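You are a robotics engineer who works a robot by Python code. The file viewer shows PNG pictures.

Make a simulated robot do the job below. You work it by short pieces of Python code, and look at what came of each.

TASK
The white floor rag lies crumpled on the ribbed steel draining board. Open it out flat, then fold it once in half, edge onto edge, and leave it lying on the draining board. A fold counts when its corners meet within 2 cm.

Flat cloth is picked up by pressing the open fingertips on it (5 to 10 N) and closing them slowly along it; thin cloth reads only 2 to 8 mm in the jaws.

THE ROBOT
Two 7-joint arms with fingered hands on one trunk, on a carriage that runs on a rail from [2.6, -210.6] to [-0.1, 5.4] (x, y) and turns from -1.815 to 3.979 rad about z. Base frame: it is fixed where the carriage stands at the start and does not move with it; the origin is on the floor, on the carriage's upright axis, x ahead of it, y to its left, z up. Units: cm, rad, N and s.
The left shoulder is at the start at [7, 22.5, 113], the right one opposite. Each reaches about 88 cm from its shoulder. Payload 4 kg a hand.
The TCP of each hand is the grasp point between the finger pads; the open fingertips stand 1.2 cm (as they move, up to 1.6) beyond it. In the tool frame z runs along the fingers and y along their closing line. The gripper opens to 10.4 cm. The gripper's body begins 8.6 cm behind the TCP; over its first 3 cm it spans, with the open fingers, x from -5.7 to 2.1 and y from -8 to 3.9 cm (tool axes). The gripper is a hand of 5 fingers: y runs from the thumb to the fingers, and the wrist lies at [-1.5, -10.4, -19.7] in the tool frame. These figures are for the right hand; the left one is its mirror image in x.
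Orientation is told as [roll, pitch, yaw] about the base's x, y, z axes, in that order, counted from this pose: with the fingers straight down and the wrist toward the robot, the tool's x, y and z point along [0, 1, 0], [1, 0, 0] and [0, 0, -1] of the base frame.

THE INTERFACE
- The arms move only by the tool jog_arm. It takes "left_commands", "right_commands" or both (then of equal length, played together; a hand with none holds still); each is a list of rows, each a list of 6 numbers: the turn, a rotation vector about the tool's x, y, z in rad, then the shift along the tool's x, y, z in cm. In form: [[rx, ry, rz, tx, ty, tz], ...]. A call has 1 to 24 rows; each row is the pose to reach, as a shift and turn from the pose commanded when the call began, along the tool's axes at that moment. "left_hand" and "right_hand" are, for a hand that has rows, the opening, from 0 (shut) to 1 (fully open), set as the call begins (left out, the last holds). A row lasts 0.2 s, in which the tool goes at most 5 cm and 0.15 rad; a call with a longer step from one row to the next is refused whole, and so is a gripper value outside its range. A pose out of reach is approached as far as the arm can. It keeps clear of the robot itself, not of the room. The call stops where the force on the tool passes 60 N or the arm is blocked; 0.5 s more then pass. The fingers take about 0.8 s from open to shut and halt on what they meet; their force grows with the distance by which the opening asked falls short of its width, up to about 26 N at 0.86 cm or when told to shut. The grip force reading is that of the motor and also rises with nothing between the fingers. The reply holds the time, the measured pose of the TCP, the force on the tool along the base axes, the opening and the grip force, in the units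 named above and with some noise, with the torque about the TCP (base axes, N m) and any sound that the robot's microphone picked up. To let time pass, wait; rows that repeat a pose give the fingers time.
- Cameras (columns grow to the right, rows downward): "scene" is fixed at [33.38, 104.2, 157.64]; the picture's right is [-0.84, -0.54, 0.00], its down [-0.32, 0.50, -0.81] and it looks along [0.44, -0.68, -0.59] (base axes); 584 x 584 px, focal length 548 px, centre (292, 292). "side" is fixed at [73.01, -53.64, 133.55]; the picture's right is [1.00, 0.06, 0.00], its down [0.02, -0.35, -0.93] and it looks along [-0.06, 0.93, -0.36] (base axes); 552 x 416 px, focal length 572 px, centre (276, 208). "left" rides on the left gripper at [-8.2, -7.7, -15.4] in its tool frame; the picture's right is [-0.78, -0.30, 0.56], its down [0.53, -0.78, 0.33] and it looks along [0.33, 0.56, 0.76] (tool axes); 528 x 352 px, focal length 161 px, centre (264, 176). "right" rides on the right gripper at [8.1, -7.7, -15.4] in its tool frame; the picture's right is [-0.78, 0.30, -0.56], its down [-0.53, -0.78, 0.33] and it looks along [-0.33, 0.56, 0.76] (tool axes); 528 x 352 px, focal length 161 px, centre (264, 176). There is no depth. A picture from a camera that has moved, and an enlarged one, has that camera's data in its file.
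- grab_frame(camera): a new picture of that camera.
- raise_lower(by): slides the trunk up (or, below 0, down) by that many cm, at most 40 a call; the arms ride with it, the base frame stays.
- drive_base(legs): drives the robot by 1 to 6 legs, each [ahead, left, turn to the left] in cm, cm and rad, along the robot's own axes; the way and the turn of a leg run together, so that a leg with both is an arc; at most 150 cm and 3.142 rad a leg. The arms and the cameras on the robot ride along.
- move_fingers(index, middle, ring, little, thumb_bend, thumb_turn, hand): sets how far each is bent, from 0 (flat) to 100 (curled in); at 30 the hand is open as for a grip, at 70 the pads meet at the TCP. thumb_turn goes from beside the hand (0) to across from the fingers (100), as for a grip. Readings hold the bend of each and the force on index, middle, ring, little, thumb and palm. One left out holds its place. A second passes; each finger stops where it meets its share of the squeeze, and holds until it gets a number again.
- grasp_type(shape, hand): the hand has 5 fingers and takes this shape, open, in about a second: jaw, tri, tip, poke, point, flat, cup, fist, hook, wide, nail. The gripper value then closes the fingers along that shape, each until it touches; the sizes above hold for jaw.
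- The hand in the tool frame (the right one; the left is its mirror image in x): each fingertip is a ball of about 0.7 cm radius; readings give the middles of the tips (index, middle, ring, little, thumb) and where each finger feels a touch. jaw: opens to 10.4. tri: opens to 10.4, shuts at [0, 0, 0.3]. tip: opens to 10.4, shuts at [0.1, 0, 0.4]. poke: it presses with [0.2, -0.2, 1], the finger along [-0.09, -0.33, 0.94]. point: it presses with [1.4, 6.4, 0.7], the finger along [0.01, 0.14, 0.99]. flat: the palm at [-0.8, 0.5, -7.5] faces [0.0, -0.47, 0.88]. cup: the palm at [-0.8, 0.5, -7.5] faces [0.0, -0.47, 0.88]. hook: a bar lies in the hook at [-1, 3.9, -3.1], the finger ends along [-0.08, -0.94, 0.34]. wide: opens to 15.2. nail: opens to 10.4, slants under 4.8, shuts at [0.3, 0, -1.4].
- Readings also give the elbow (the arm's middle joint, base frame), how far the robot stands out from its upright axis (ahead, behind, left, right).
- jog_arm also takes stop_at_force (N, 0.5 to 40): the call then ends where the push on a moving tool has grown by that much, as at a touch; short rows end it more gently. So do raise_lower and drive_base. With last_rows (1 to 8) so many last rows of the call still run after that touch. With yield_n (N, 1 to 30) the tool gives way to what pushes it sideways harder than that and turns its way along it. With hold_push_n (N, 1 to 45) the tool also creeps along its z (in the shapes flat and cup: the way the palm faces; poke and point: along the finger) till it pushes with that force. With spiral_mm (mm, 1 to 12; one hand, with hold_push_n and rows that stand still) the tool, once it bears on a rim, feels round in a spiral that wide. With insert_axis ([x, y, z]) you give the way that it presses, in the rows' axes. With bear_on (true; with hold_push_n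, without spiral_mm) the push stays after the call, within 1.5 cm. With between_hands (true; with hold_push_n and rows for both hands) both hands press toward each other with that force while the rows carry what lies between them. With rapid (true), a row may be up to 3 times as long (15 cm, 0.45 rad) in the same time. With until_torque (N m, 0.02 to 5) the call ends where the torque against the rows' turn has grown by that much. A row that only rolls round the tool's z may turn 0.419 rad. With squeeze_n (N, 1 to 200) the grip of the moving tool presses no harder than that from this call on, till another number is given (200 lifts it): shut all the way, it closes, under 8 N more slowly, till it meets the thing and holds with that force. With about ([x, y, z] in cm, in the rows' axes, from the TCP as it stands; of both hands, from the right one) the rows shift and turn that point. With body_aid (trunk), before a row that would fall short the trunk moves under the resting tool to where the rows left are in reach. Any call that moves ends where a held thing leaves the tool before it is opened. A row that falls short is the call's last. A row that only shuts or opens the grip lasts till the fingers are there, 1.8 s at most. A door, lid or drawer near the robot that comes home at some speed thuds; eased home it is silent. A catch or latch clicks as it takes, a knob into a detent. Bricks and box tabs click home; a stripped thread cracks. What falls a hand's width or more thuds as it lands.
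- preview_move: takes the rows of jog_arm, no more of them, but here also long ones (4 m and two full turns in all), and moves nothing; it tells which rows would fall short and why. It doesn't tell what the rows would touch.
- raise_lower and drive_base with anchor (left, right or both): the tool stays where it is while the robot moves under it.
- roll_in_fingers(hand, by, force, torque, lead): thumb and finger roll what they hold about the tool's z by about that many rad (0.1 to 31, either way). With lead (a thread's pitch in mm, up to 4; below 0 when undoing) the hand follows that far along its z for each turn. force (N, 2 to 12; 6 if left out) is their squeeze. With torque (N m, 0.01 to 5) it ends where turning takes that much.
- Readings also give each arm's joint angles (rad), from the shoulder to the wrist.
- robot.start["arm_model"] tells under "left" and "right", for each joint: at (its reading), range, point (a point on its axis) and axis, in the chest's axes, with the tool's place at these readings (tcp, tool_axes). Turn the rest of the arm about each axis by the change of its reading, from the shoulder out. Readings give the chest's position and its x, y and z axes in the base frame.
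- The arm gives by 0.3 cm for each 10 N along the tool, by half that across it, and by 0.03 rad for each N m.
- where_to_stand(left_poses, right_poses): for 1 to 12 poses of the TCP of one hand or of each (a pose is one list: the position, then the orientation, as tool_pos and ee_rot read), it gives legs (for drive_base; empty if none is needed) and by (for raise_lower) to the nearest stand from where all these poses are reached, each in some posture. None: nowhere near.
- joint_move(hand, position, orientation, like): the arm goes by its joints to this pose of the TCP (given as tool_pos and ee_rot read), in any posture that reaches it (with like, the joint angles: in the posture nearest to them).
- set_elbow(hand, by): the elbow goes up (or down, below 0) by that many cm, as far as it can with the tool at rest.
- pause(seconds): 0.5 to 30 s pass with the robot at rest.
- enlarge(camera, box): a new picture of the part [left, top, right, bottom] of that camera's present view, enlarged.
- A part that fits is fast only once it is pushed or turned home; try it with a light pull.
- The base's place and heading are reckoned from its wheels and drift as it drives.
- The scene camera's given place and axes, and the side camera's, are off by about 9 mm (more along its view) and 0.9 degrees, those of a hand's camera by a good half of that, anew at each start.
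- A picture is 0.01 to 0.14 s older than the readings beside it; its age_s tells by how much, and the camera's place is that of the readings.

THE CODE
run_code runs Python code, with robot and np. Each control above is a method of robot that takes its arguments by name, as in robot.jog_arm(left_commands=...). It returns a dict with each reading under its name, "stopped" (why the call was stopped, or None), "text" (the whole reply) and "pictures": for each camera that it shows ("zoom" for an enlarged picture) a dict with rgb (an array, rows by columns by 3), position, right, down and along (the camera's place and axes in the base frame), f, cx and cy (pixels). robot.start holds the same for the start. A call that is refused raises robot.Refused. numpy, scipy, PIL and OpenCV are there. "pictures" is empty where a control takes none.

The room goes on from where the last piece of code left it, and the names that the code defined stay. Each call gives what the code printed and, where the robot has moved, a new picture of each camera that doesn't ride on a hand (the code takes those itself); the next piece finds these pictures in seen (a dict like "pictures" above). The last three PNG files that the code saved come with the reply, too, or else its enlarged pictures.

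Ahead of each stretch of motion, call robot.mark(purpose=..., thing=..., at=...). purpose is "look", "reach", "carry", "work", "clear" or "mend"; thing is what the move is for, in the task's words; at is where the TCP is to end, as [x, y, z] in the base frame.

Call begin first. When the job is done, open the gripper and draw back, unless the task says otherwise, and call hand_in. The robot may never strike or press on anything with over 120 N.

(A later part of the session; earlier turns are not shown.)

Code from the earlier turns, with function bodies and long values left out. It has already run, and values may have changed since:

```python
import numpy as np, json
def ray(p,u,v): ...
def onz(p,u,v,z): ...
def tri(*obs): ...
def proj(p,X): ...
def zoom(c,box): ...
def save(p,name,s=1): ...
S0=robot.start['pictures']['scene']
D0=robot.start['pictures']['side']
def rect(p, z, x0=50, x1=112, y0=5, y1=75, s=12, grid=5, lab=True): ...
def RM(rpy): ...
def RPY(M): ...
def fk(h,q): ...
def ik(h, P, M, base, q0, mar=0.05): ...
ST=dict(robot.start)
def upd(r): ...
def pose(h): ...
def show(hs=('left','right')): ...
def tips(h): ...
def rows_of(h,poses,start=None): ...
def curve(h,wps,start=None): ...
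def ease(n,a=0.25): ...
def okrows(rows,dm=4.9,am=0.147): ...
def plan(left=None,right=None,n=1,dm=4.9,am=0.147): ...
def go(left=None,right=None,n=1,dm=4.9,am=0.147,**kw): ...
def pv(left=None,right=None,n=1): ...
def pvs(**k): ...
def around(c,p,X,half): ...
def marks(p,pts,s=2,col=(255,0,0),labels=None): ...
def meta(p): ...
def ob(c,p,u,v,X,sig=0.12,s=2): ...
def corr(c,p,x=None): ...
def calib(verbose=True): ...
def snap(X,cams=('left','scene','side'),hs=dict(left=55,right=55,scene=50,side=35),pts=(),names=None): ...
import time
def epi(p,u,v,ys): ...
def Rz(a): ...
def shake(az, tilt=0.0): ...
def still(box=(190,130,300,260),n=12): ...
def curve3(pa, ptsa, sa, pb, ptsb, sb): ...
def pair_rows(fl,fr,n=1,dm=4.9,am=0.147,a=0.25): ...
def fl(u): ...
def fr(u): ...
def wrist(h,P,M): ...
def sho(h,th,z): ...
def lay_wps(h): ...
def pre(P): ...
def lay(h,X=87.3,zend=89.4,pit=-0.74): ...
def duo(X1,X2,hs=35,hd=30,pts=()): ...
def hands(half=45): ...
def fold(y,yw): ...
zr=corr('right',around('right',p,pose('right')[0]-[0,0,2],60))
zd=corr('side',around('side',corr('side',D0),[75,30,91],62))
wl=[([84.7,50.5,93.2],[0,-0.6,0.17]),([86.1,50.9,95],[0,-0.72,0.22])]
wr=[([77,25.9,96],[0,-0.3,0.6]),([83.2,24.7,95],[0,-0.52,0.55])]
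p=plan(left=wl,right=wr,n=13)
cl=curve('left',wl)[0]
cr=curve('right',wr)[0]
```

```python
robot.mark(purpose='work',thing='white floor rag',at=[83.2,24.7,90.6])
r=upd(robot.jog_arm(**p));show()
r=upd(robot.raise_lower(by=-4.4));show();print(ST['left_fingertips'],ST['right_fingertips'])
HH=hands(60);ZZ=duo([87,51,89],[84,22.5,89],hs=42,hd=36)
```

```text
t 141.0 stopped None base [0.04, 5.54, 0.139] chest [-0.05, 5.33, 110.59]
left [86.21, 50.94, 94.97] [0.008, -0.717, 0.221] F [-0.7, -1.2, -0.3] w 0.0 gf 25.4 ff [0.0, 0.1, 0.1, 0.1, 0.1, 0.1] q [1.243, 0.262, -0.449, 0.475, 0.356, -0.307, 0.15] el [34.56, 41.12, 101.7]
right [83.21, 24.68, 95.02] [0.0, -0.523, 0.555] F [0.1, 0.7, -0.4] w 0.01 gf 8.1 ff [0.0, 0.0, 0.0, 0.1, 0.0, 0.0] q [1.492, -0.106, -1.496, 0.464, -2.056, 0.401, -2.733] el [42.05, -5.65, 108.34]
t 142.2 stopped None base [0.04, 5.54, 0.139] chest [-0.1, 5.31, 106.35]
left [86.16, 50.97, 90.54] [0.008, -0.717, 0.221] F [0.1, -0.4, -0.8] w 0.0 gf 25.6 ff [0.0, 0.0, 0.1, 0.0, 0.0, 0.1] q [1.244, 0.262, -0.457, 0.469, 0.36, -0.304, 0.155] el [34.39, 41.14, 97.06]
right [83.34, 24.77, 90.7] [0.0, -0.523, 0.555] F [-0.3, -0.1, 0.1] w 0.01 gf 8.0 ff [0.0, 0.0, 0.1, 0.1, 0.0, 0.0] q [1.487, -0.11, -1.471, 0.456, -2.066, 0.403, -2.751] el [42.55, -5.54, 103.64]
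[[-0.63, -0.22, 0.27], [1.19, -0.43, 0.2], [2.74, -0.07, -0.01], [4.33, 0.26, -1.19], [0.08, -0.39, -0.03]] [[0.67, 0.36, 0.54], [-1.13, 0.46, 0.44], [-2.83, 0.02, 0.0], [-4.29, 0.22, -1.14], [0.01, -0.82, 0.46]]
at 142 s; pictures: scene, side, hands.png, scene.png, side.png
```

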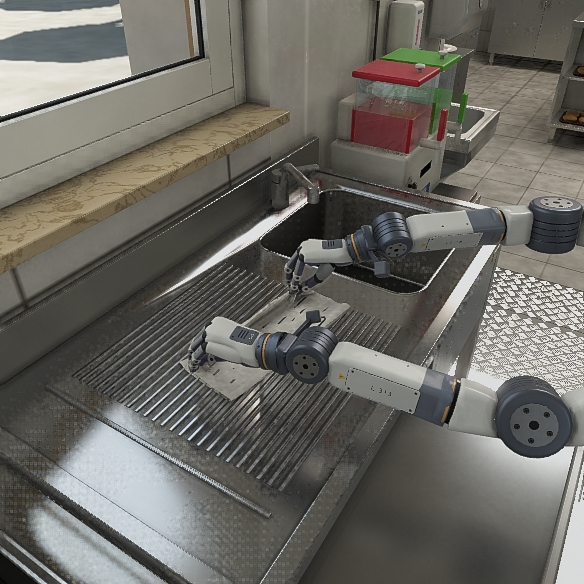

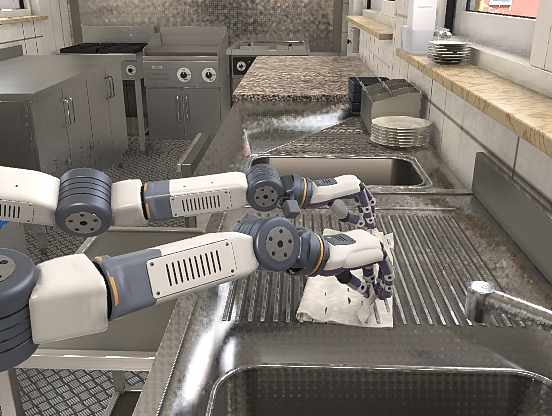

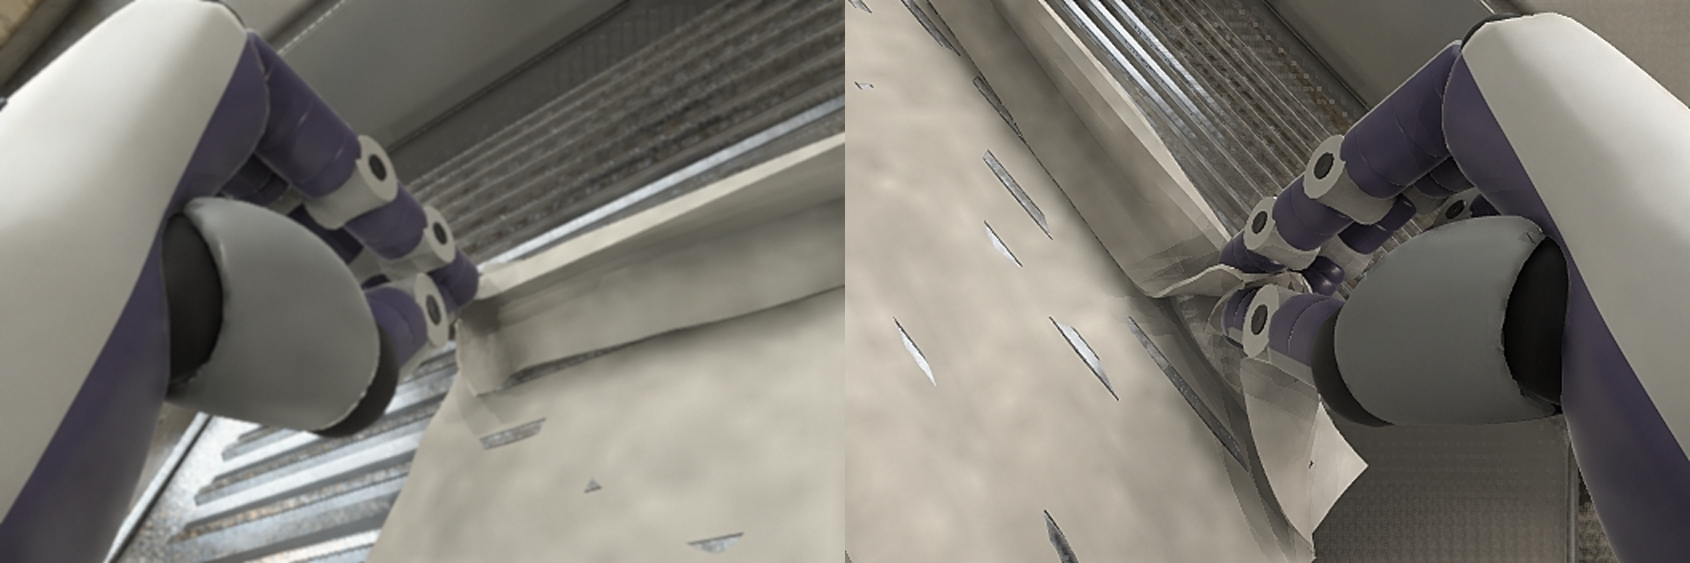

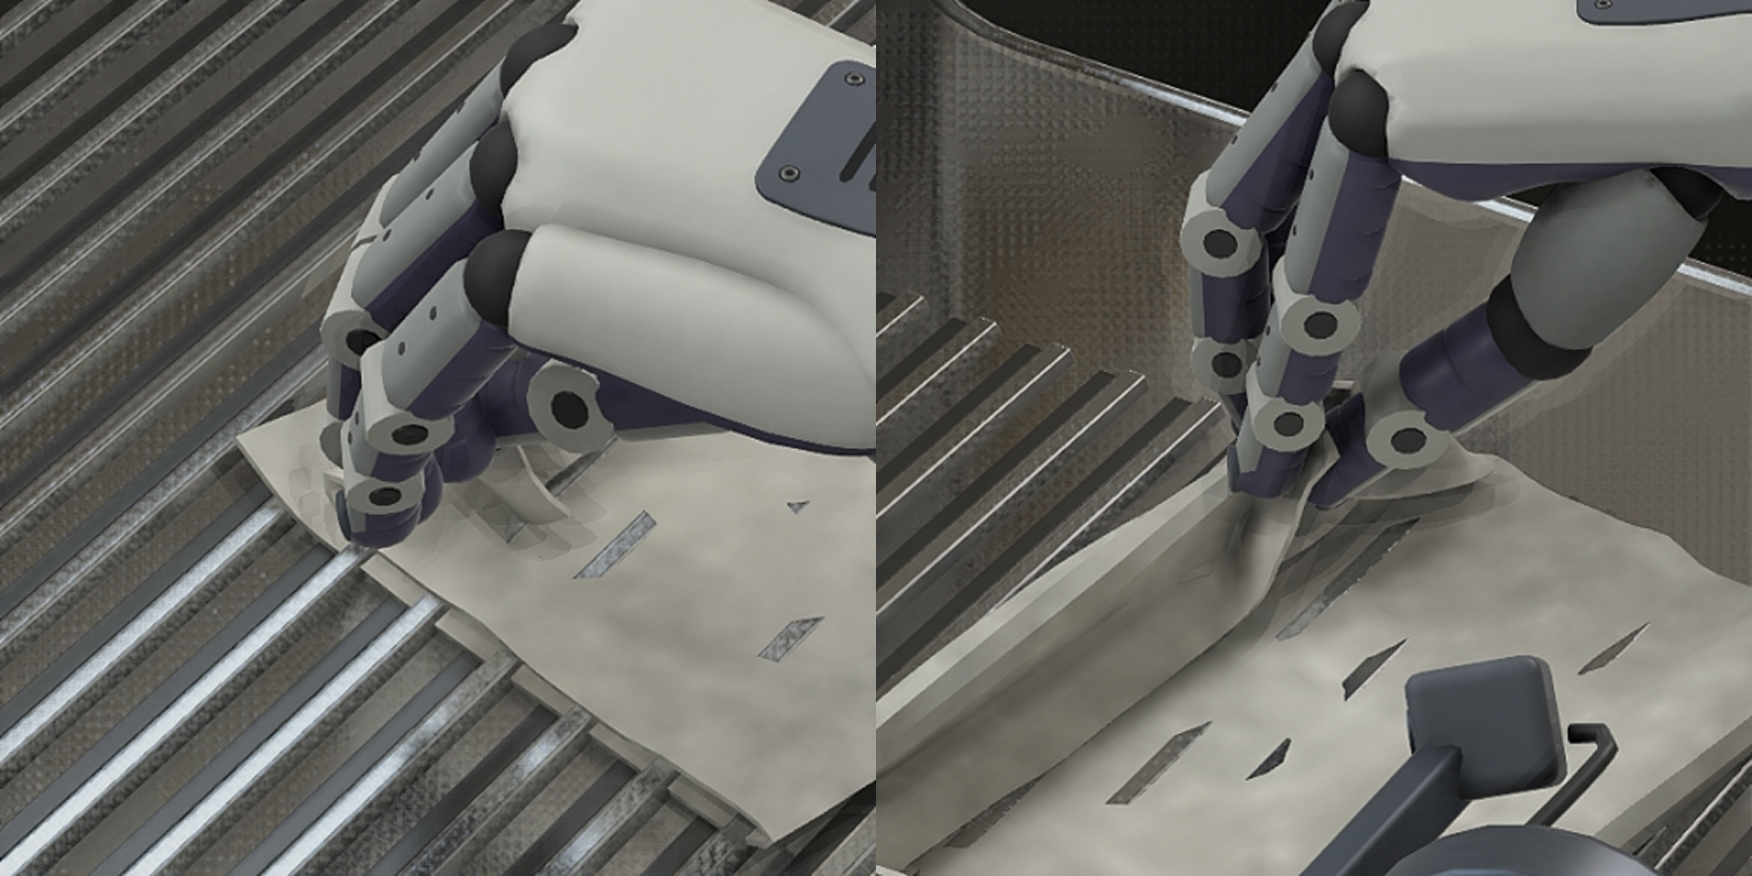

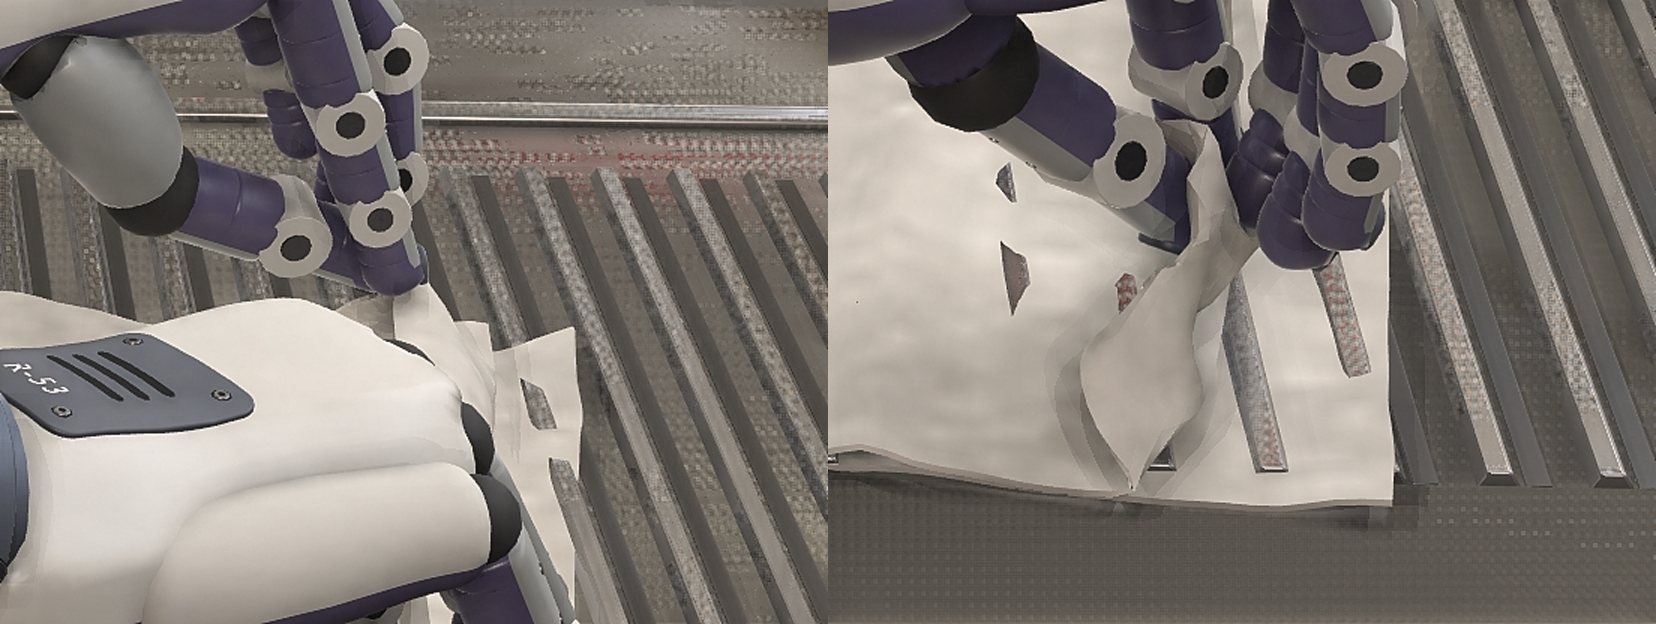

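```python
sA,sB,dA,dB=ZZ
FL,e=tri((sA,236/1.5,436/1.5),(dA,574/1.5,327/1.5));print('FL',FL,e)
FR=onz(dB,(1393-828)/1.5,501/1.5,87.55);print('FR',FR)
zd=corr('side',around('side',corr('side',D0),[77,21,88],42));zs=corr('scene',around('scene',corr('scene',S0),[80,53,88],42))
save(zd,'side.png',2);save(zs,'scene.png',2)
save(np.hstack([rect(zs,87.4,68,94,44,60,s=36,grid=1),rect(zd,87.4,64,90,14,30,s=36,grid=1)]),'a.png')
```

```text
FL [90.67 52.18 88.28] [0.01, 0.01]
FR [86.14 19.18 87.55]
at 142 s; pictures: side.png, scene.png, a.png
```

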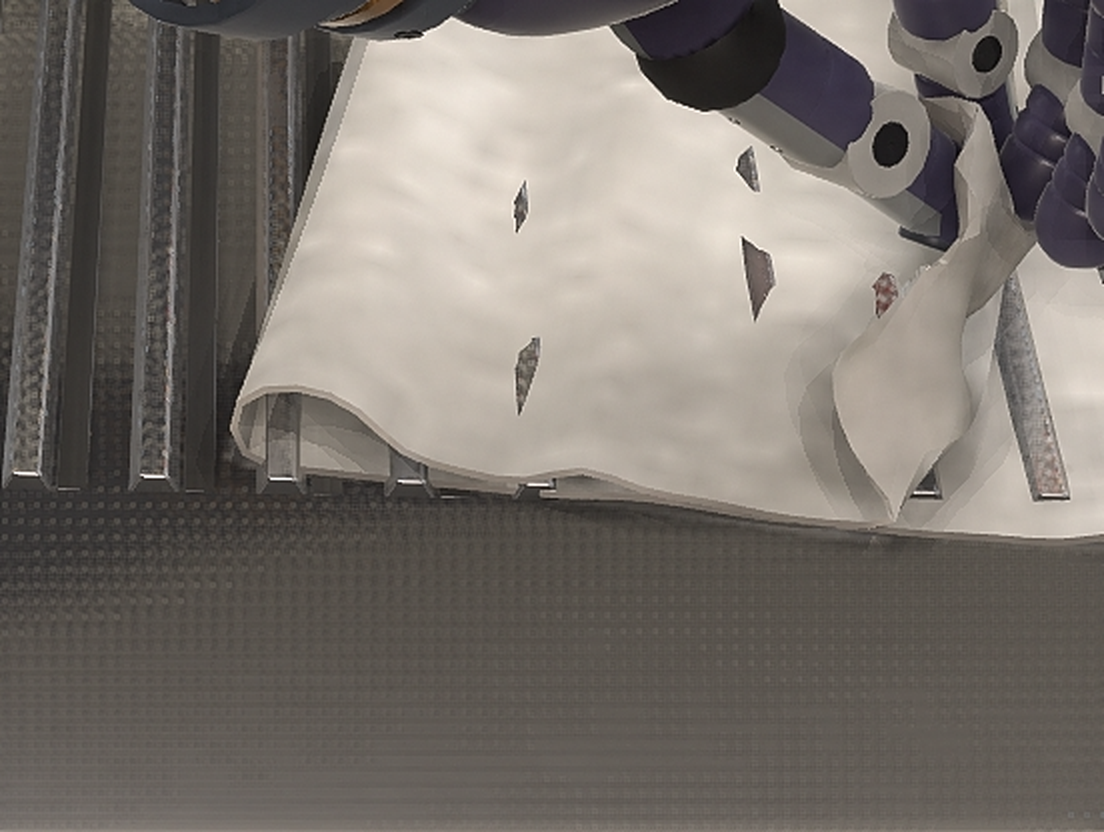

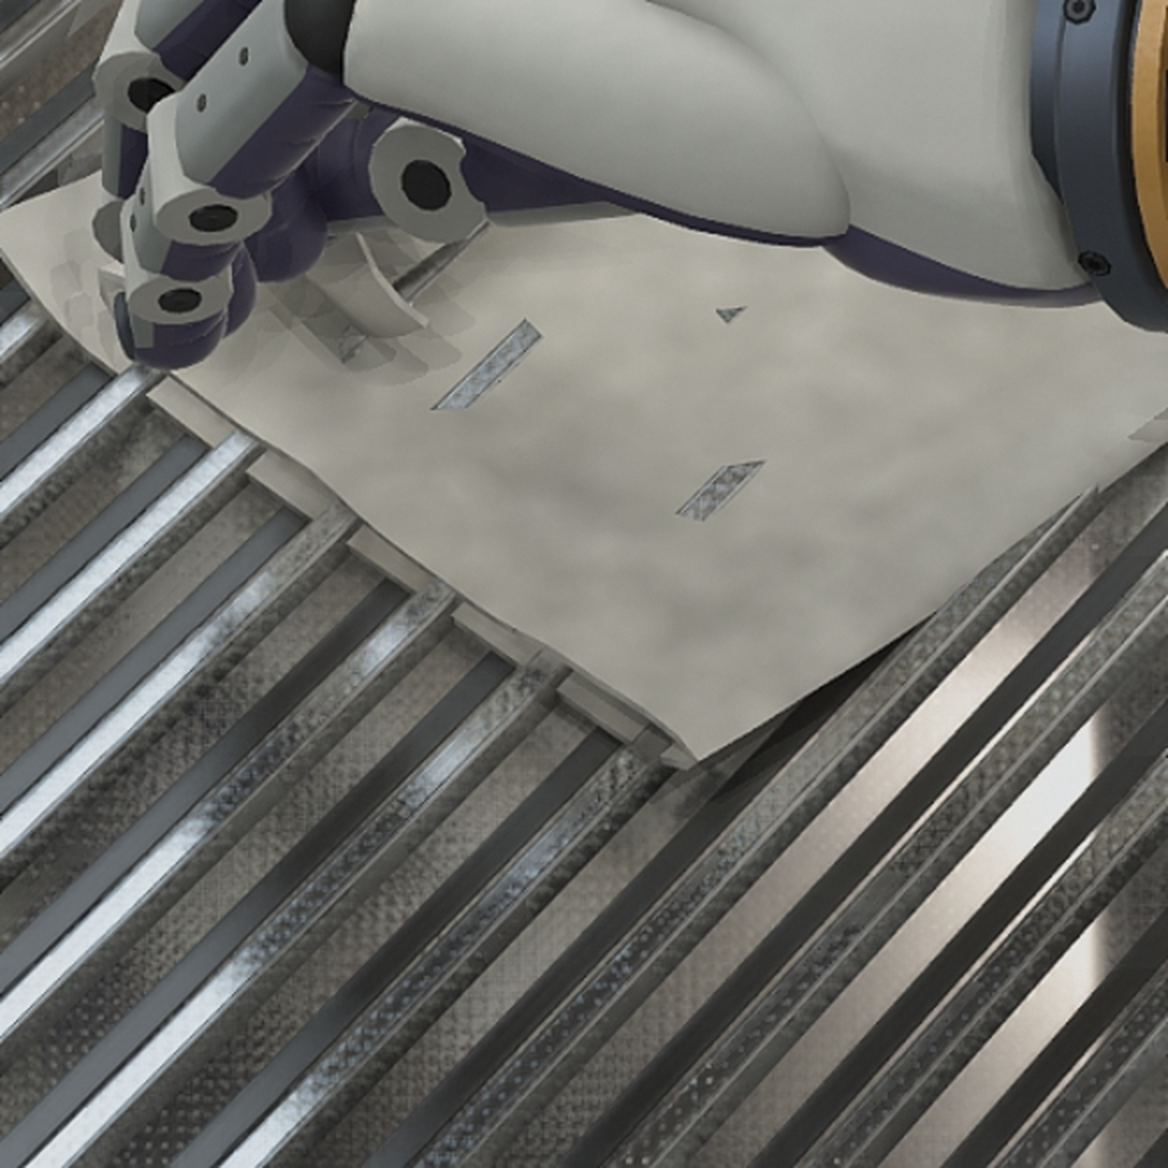

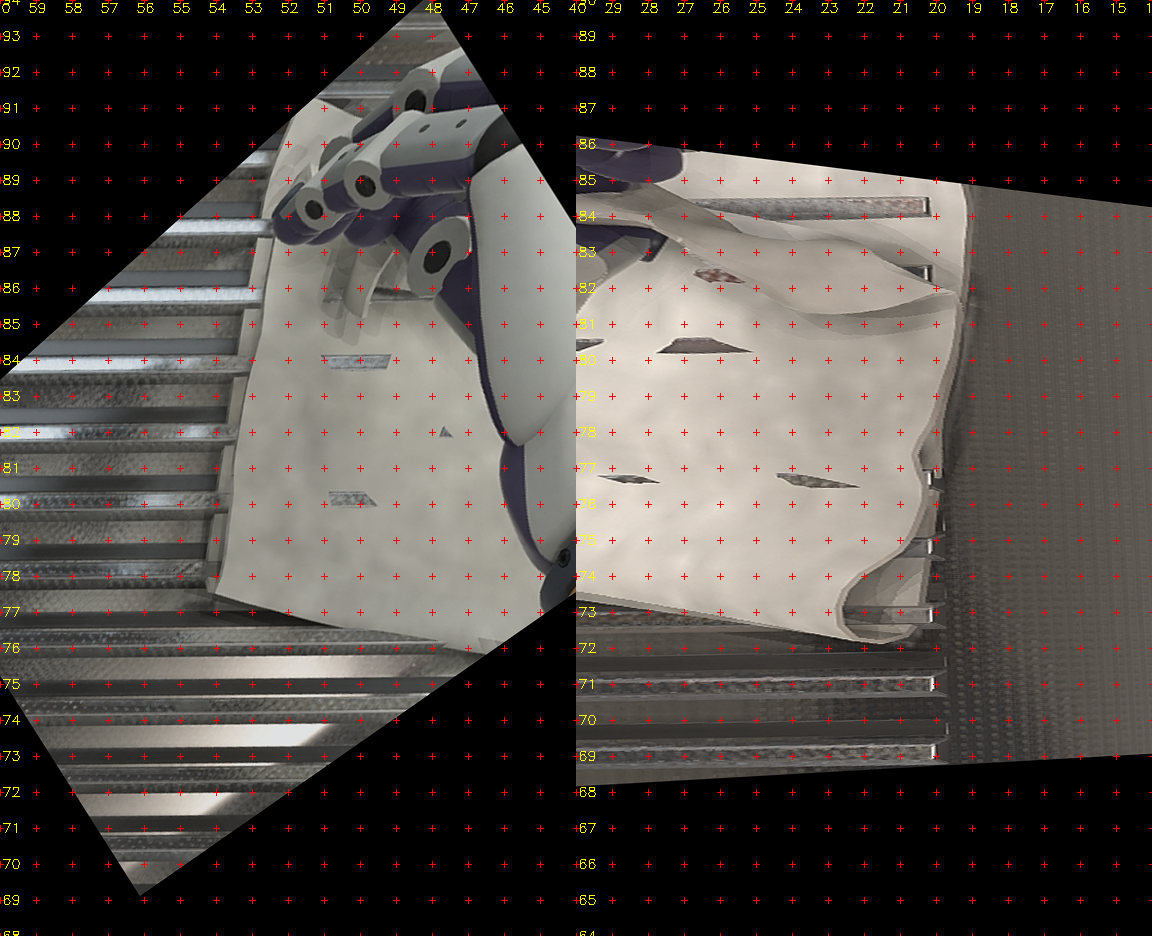

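```python
wl=[([80.5,51,99],[0,-0.55,0.18]),([72,51.2,110],[0,-0.5,0.12]),([64,51.3,118.8],[0,-0.55,0.1]),([59.5,51.3,121.5],[0,-0.55,0.1])]
wr=[([78.6,24.9,99],[0,-0.42,0.55]),([71.2,25.1,110],[0,-0.42,0.55]),([63.8,25.2,118.8],[0,-0.45,0.55]),([59.5,25.2,121.5],[0,-0.45,0.55])]
p=plan(left=wl,right=wr,n=22);print(robot.preview_move(**p)['text'].split('left fingertips')[0])
cl=curve('left',wl)[0];cr=curve('right',wr)[0];print([round(float(np.linalg.norm(cl(u)[0]-cr(u)[0])),1) for u in np.linspace(0,1,9)])
out=((61,115,-0.5),(69,107,-0.45),(78,100,-0.42),(83.5,95.5,-0.5),(76,93,-0.2),(68,91,0.0),(65,89,0.05))
L_=wl+[([x,51.3,z],[0,pt,0.1]) for x,z,pt in out];R_=wr+[([x,25.1,z],[0,pt,0.55 if x>70 or z>95 else 0.75]) for x,z,pt in out]
print(robot.preview_move(left_commands=rows_of('left',[(P,RM(o)) for P,o in L_]),right_commands=rows_of('right',[(P,RM(o)) for P,o in R_]))['text'].split('left fingertips')[0])
```

```text
every row is in reach

[26.4, 26.3, 26.2, 26.1, 26.1, 26.1, 26.1, 26.1, 26.1]
every row is in reach
at 142 s; pictures: scene, side
```

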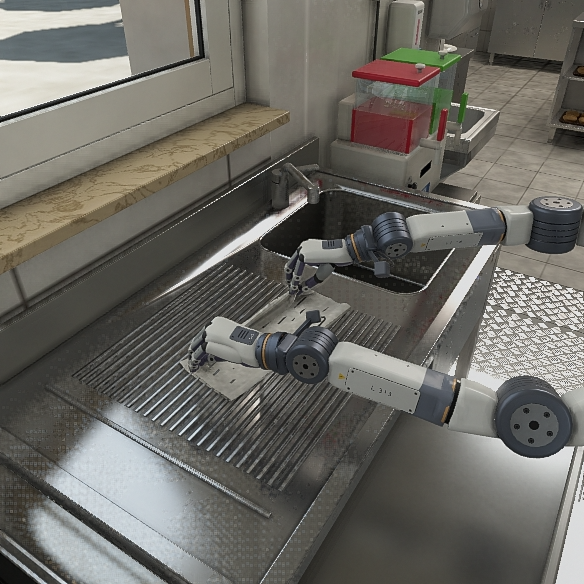

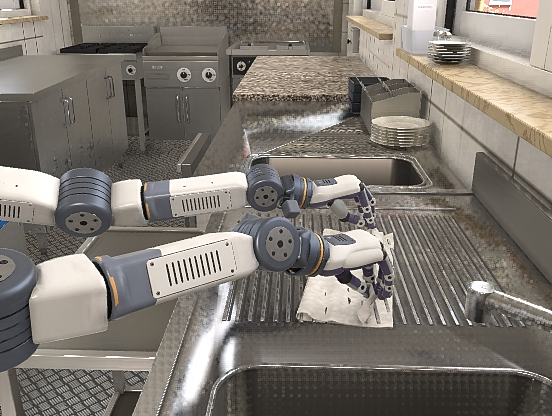

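```python
robot.mark(purpose='mend',thing='white floor rag',at=[59.5,25.2,121.5])
r=upd(robot.jog_arm(**p));show();print(ST['left_fingertips'],ST['right_fingertips'])
time.sleep(1)
Z=snap([60,38,105],cams=('scene','side','right'),hs=dict(scene=150,side=150,right=150))
```

```text
t 147.1 stopped None base [0.04, 5.54, 0.139] chest [-0.2, 5.45, 106.02]
left [59.42, 51.4, 121.46] [-0.003, -0.552, 0.097] F [-0.3, 0.3, 0.2] w 0.0 gf 26.2 ff [0.1, 0.0, 0.0, 0.0, 0.0, 0.0] q [1.415, 0.714, -0.291, 1.527, 0.782, -1.553, 0.175] el [26.73, 53.93, 104.02]
right [59.36, 25.35, 121.37] [-0.003, -0.454, 0.546] F [-0.1, 1.0, 0.5] w 0.01 gf 7.7 ff [0.0, 0.0, 0.0, 0.0, 0.0, 0.0] q [2.049, 0.136, -1.342, 1.333, -2.007, 1.234, -2.232] el [40.22, -14.29, 122.09]
[[-0.63, -0.22, 0.27], [1.19, -0.43, 0.2], [2.74, -0.07, -0.01], [4.33, 0.26, -1.19], [0.08, -0.39, -0.03]] [[0.67, 0.36, 0.54], [-1.13, 0.46, 0.44], [-2.83, 0.02, 0.0], [-4.29, 0.22, -1.14], [0.01, -0.82, 0.46]]
at 149 s; pictures: scene, side, scene.png, side.png, right.png
```

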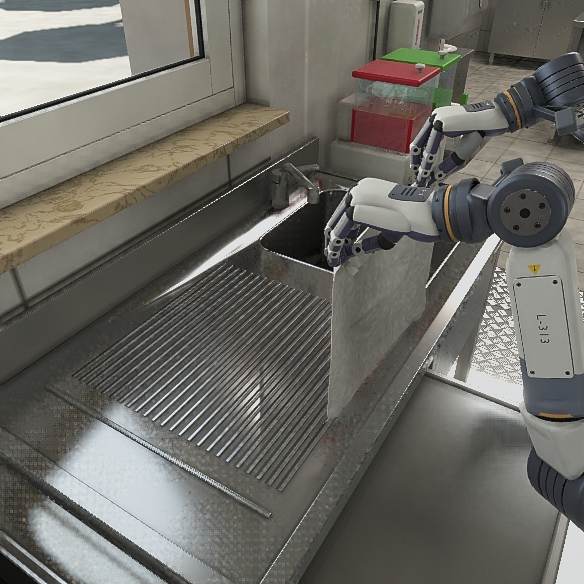

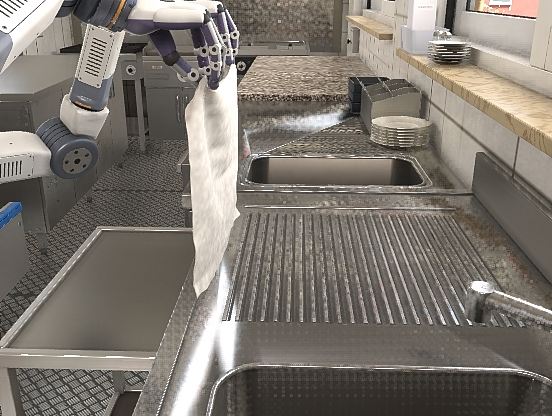

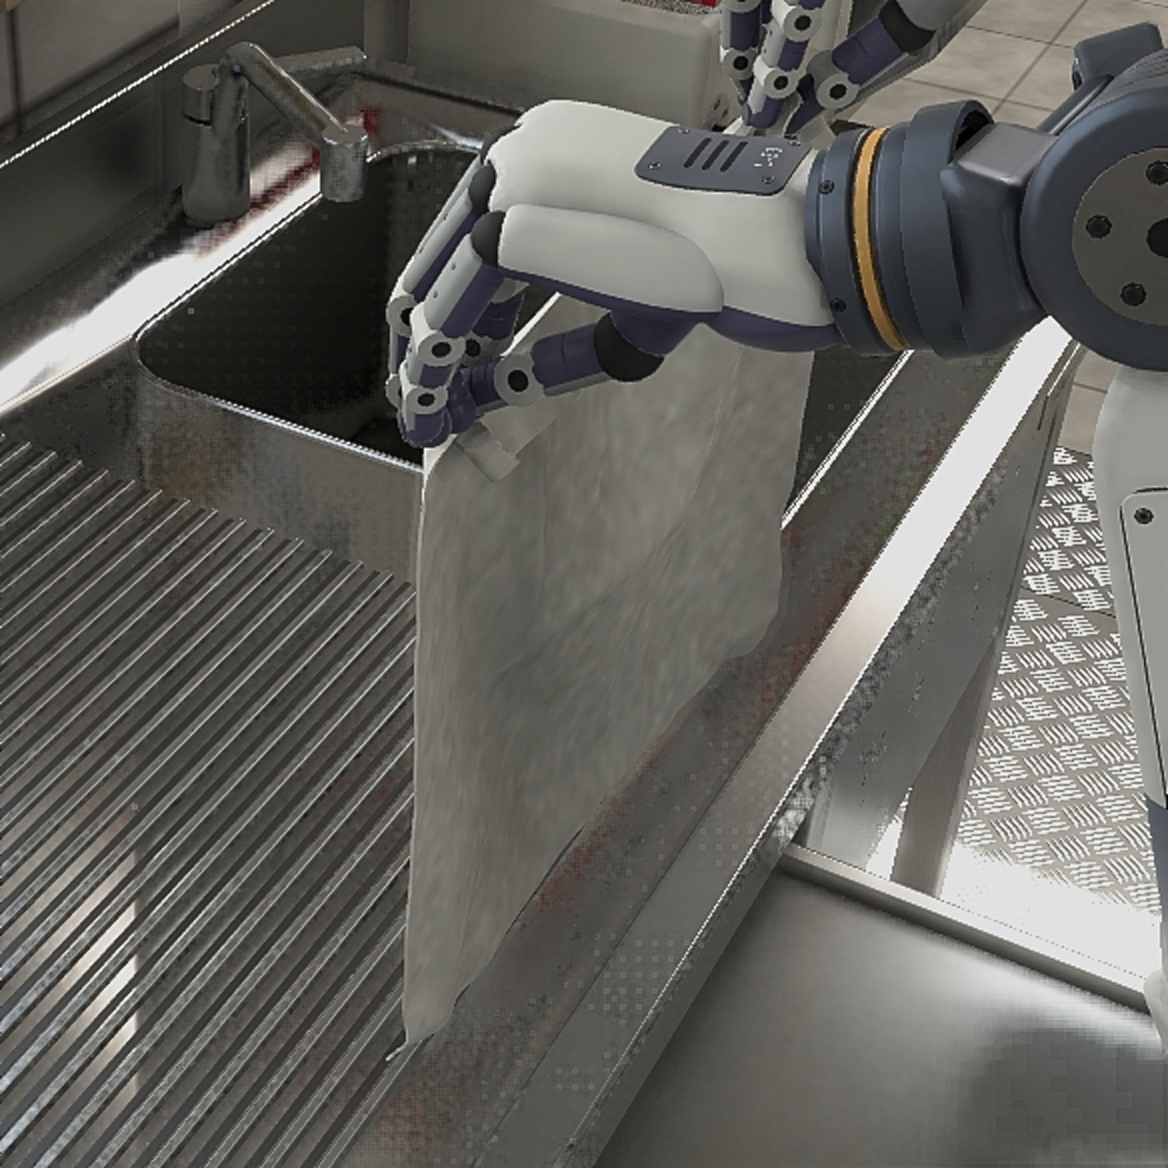

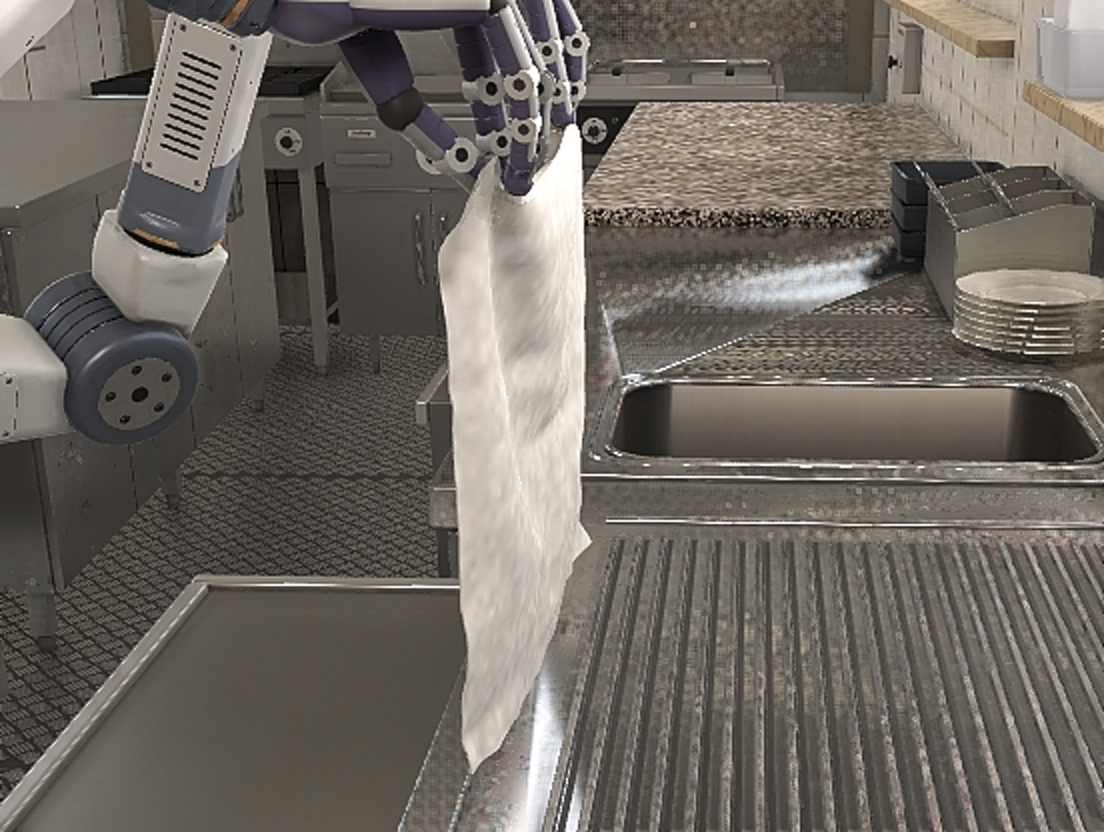

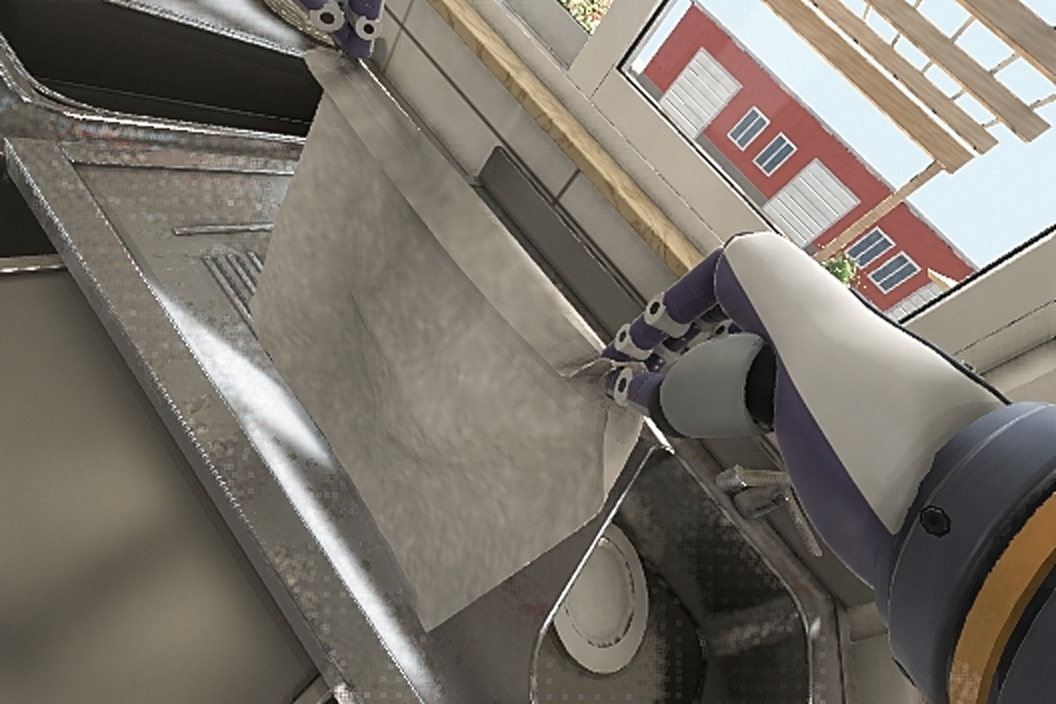

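```python
import inspect
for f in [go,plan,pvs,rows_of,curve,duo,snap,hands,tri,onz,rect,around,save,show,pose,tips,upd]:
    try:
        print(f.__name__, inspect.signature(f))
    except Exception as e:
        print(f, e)
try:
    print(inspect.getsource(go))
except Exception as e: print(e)
show(['left','right'])
ps=snap((60,38,105),('scene','side'),26)
```

```text
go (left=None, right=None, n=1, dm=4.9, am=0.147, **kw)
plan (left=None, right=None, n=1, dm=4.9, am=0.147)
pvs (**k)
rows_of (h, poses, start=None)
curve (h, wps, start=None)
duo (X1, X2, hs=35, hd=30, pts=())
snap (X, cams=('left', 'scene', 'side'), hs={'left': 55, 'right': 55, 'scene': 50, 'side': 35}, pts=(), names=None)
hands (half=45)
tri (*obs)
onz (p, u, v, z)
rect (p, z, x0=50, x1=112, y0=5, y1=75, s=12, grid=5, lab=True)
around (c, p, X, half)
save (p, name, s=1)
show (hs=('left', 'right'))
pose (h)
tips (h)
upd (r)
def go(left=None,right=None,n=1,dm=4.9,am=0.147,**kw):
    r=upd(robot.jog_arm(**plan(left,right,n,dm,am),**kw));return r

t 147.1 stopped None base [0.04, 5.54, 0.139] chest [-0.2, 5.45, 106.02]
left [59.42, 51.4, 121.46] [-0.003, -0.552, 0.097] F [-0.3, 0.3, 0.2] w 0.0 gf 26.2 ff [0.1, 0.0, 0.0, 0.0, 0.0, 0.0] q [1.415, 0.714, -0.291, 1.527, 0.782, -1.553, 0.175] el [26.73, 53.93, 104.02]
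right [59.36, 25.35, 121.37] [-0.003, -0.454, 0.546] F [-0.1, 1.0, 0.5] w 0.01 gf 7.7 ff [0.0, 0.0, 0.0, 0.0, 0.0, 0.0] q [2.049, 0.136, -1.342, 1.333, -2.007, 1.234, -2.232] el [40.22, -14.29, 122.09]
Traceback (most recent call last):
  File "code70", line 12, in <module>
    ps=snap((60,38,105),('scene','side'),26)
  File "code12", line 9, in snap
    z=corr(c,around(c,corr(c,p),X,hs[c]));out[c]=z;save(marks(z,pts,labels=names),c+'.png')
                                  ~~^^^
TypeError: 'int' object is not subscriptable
at 149 s; pictures: none, as the robot has not moved
```

```python
ps=snap((62,38,103),('scene','side'),{'scene':130,'side':150})
```

```text
at 149 s; pictures: scene.png, side.png
```

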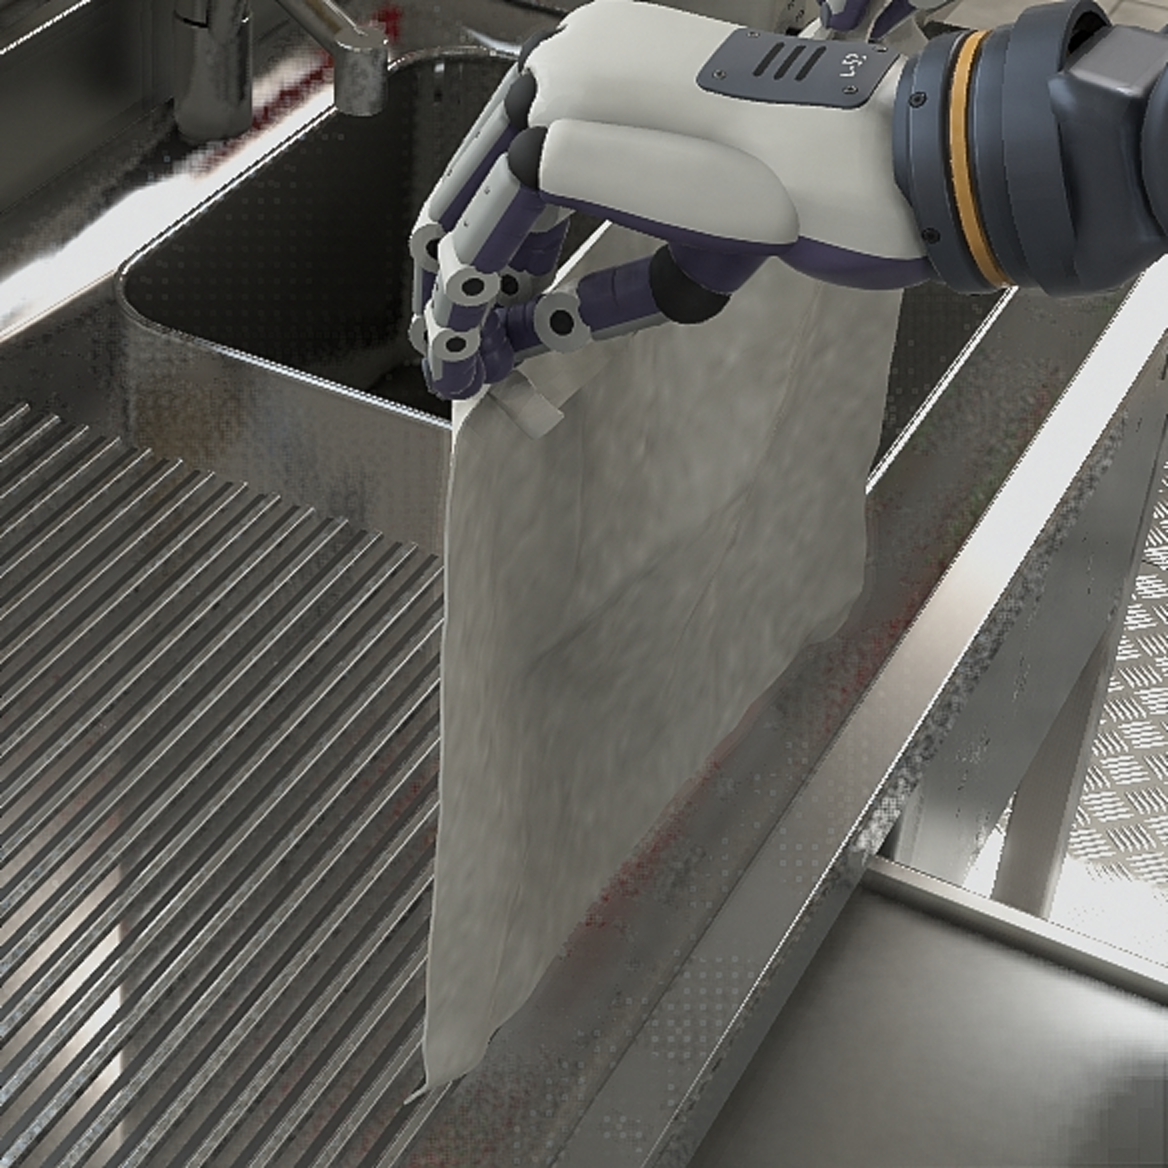

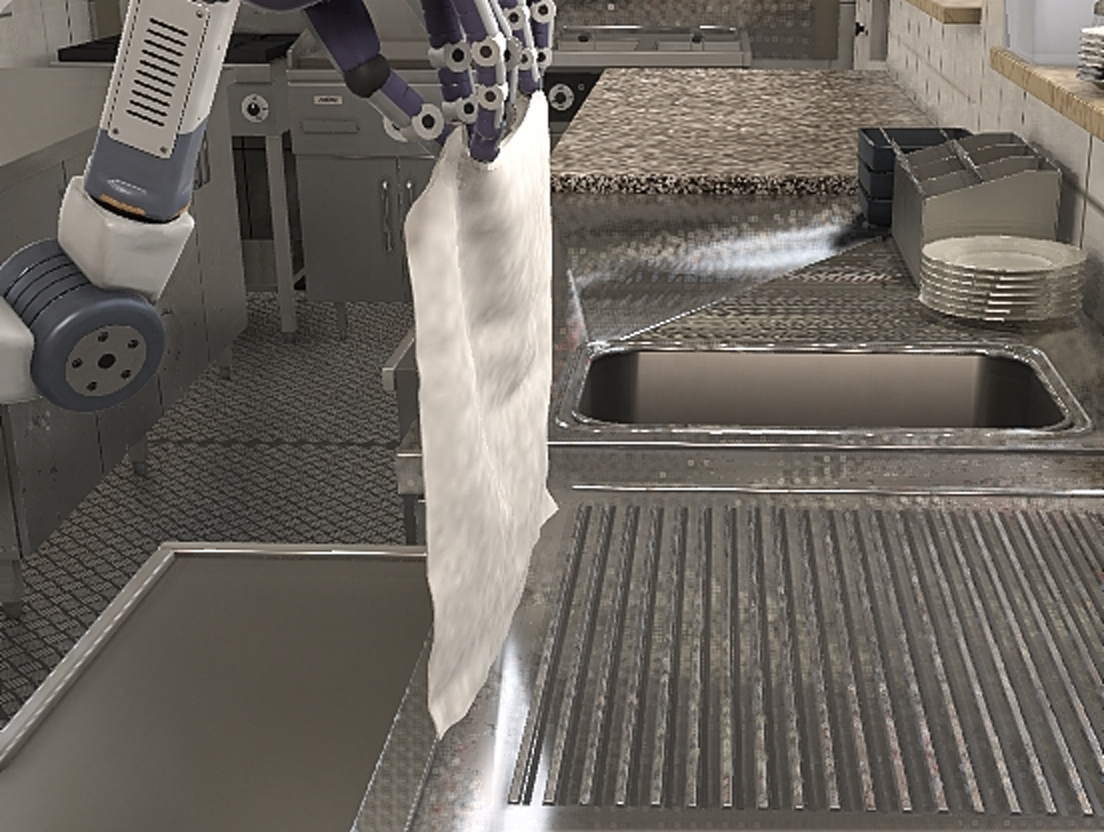

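```python
L=[((62,51.3,118.8),(0,-0.53,0.1)),((66,51.3,116),(0,-0.5,0.1)),((70,51.3,113),(0,-0.48,0.1))]
R=[((62,25.2,118.8),(0,-0.45,0.55)),((66,25.15,116),(0,-0.45,0.55)),((70,25.1,113),(0,-0.45,0.55))]
print(pvs(left=L,right=R,n=9))
robot.mark(purpose='work',thing='white floor rag',at=[70,51.3,113])
r=go(left=L,right=R,n=9)
show()
ps=snap((66,38,98),('scene','side'),{'scene':120,'side':130})
```

```text
(9, 'every row is in reach')
t 151.4 stopped None base [0.04, 5.54, 0.139] chest [-0.2, 5.45, 106.02]
left [70.03, 51.24, 112.98] [0.003, -0.48, 0.095] F [1.1, -0.3, 0.1] w 0.0 gf 26.0 ff [0.1, 0.0, 0.0, 0.0, 0.0, 0.0] q [1.374, 0.572, -0.389, 1.223, 0.679, -1.314, 0.089] el [29.97, 50.21, 102.17]
right [69.94, 25.06, 113.06] [-0.004, -0.451, 0.555] F [0.3, -0.2, -0.8] w 0.01 gf 7.8 ff [0.0, 0.0, 0.0, 0.1, 0.1, 0.0] q [1.873, 0.112, -1.419, 1.112, -2.063, 0.988, -2.393] el [42.22, -13.46, 116.41]
at 152 s; pictures: scene, side, scene.png, side.png
```

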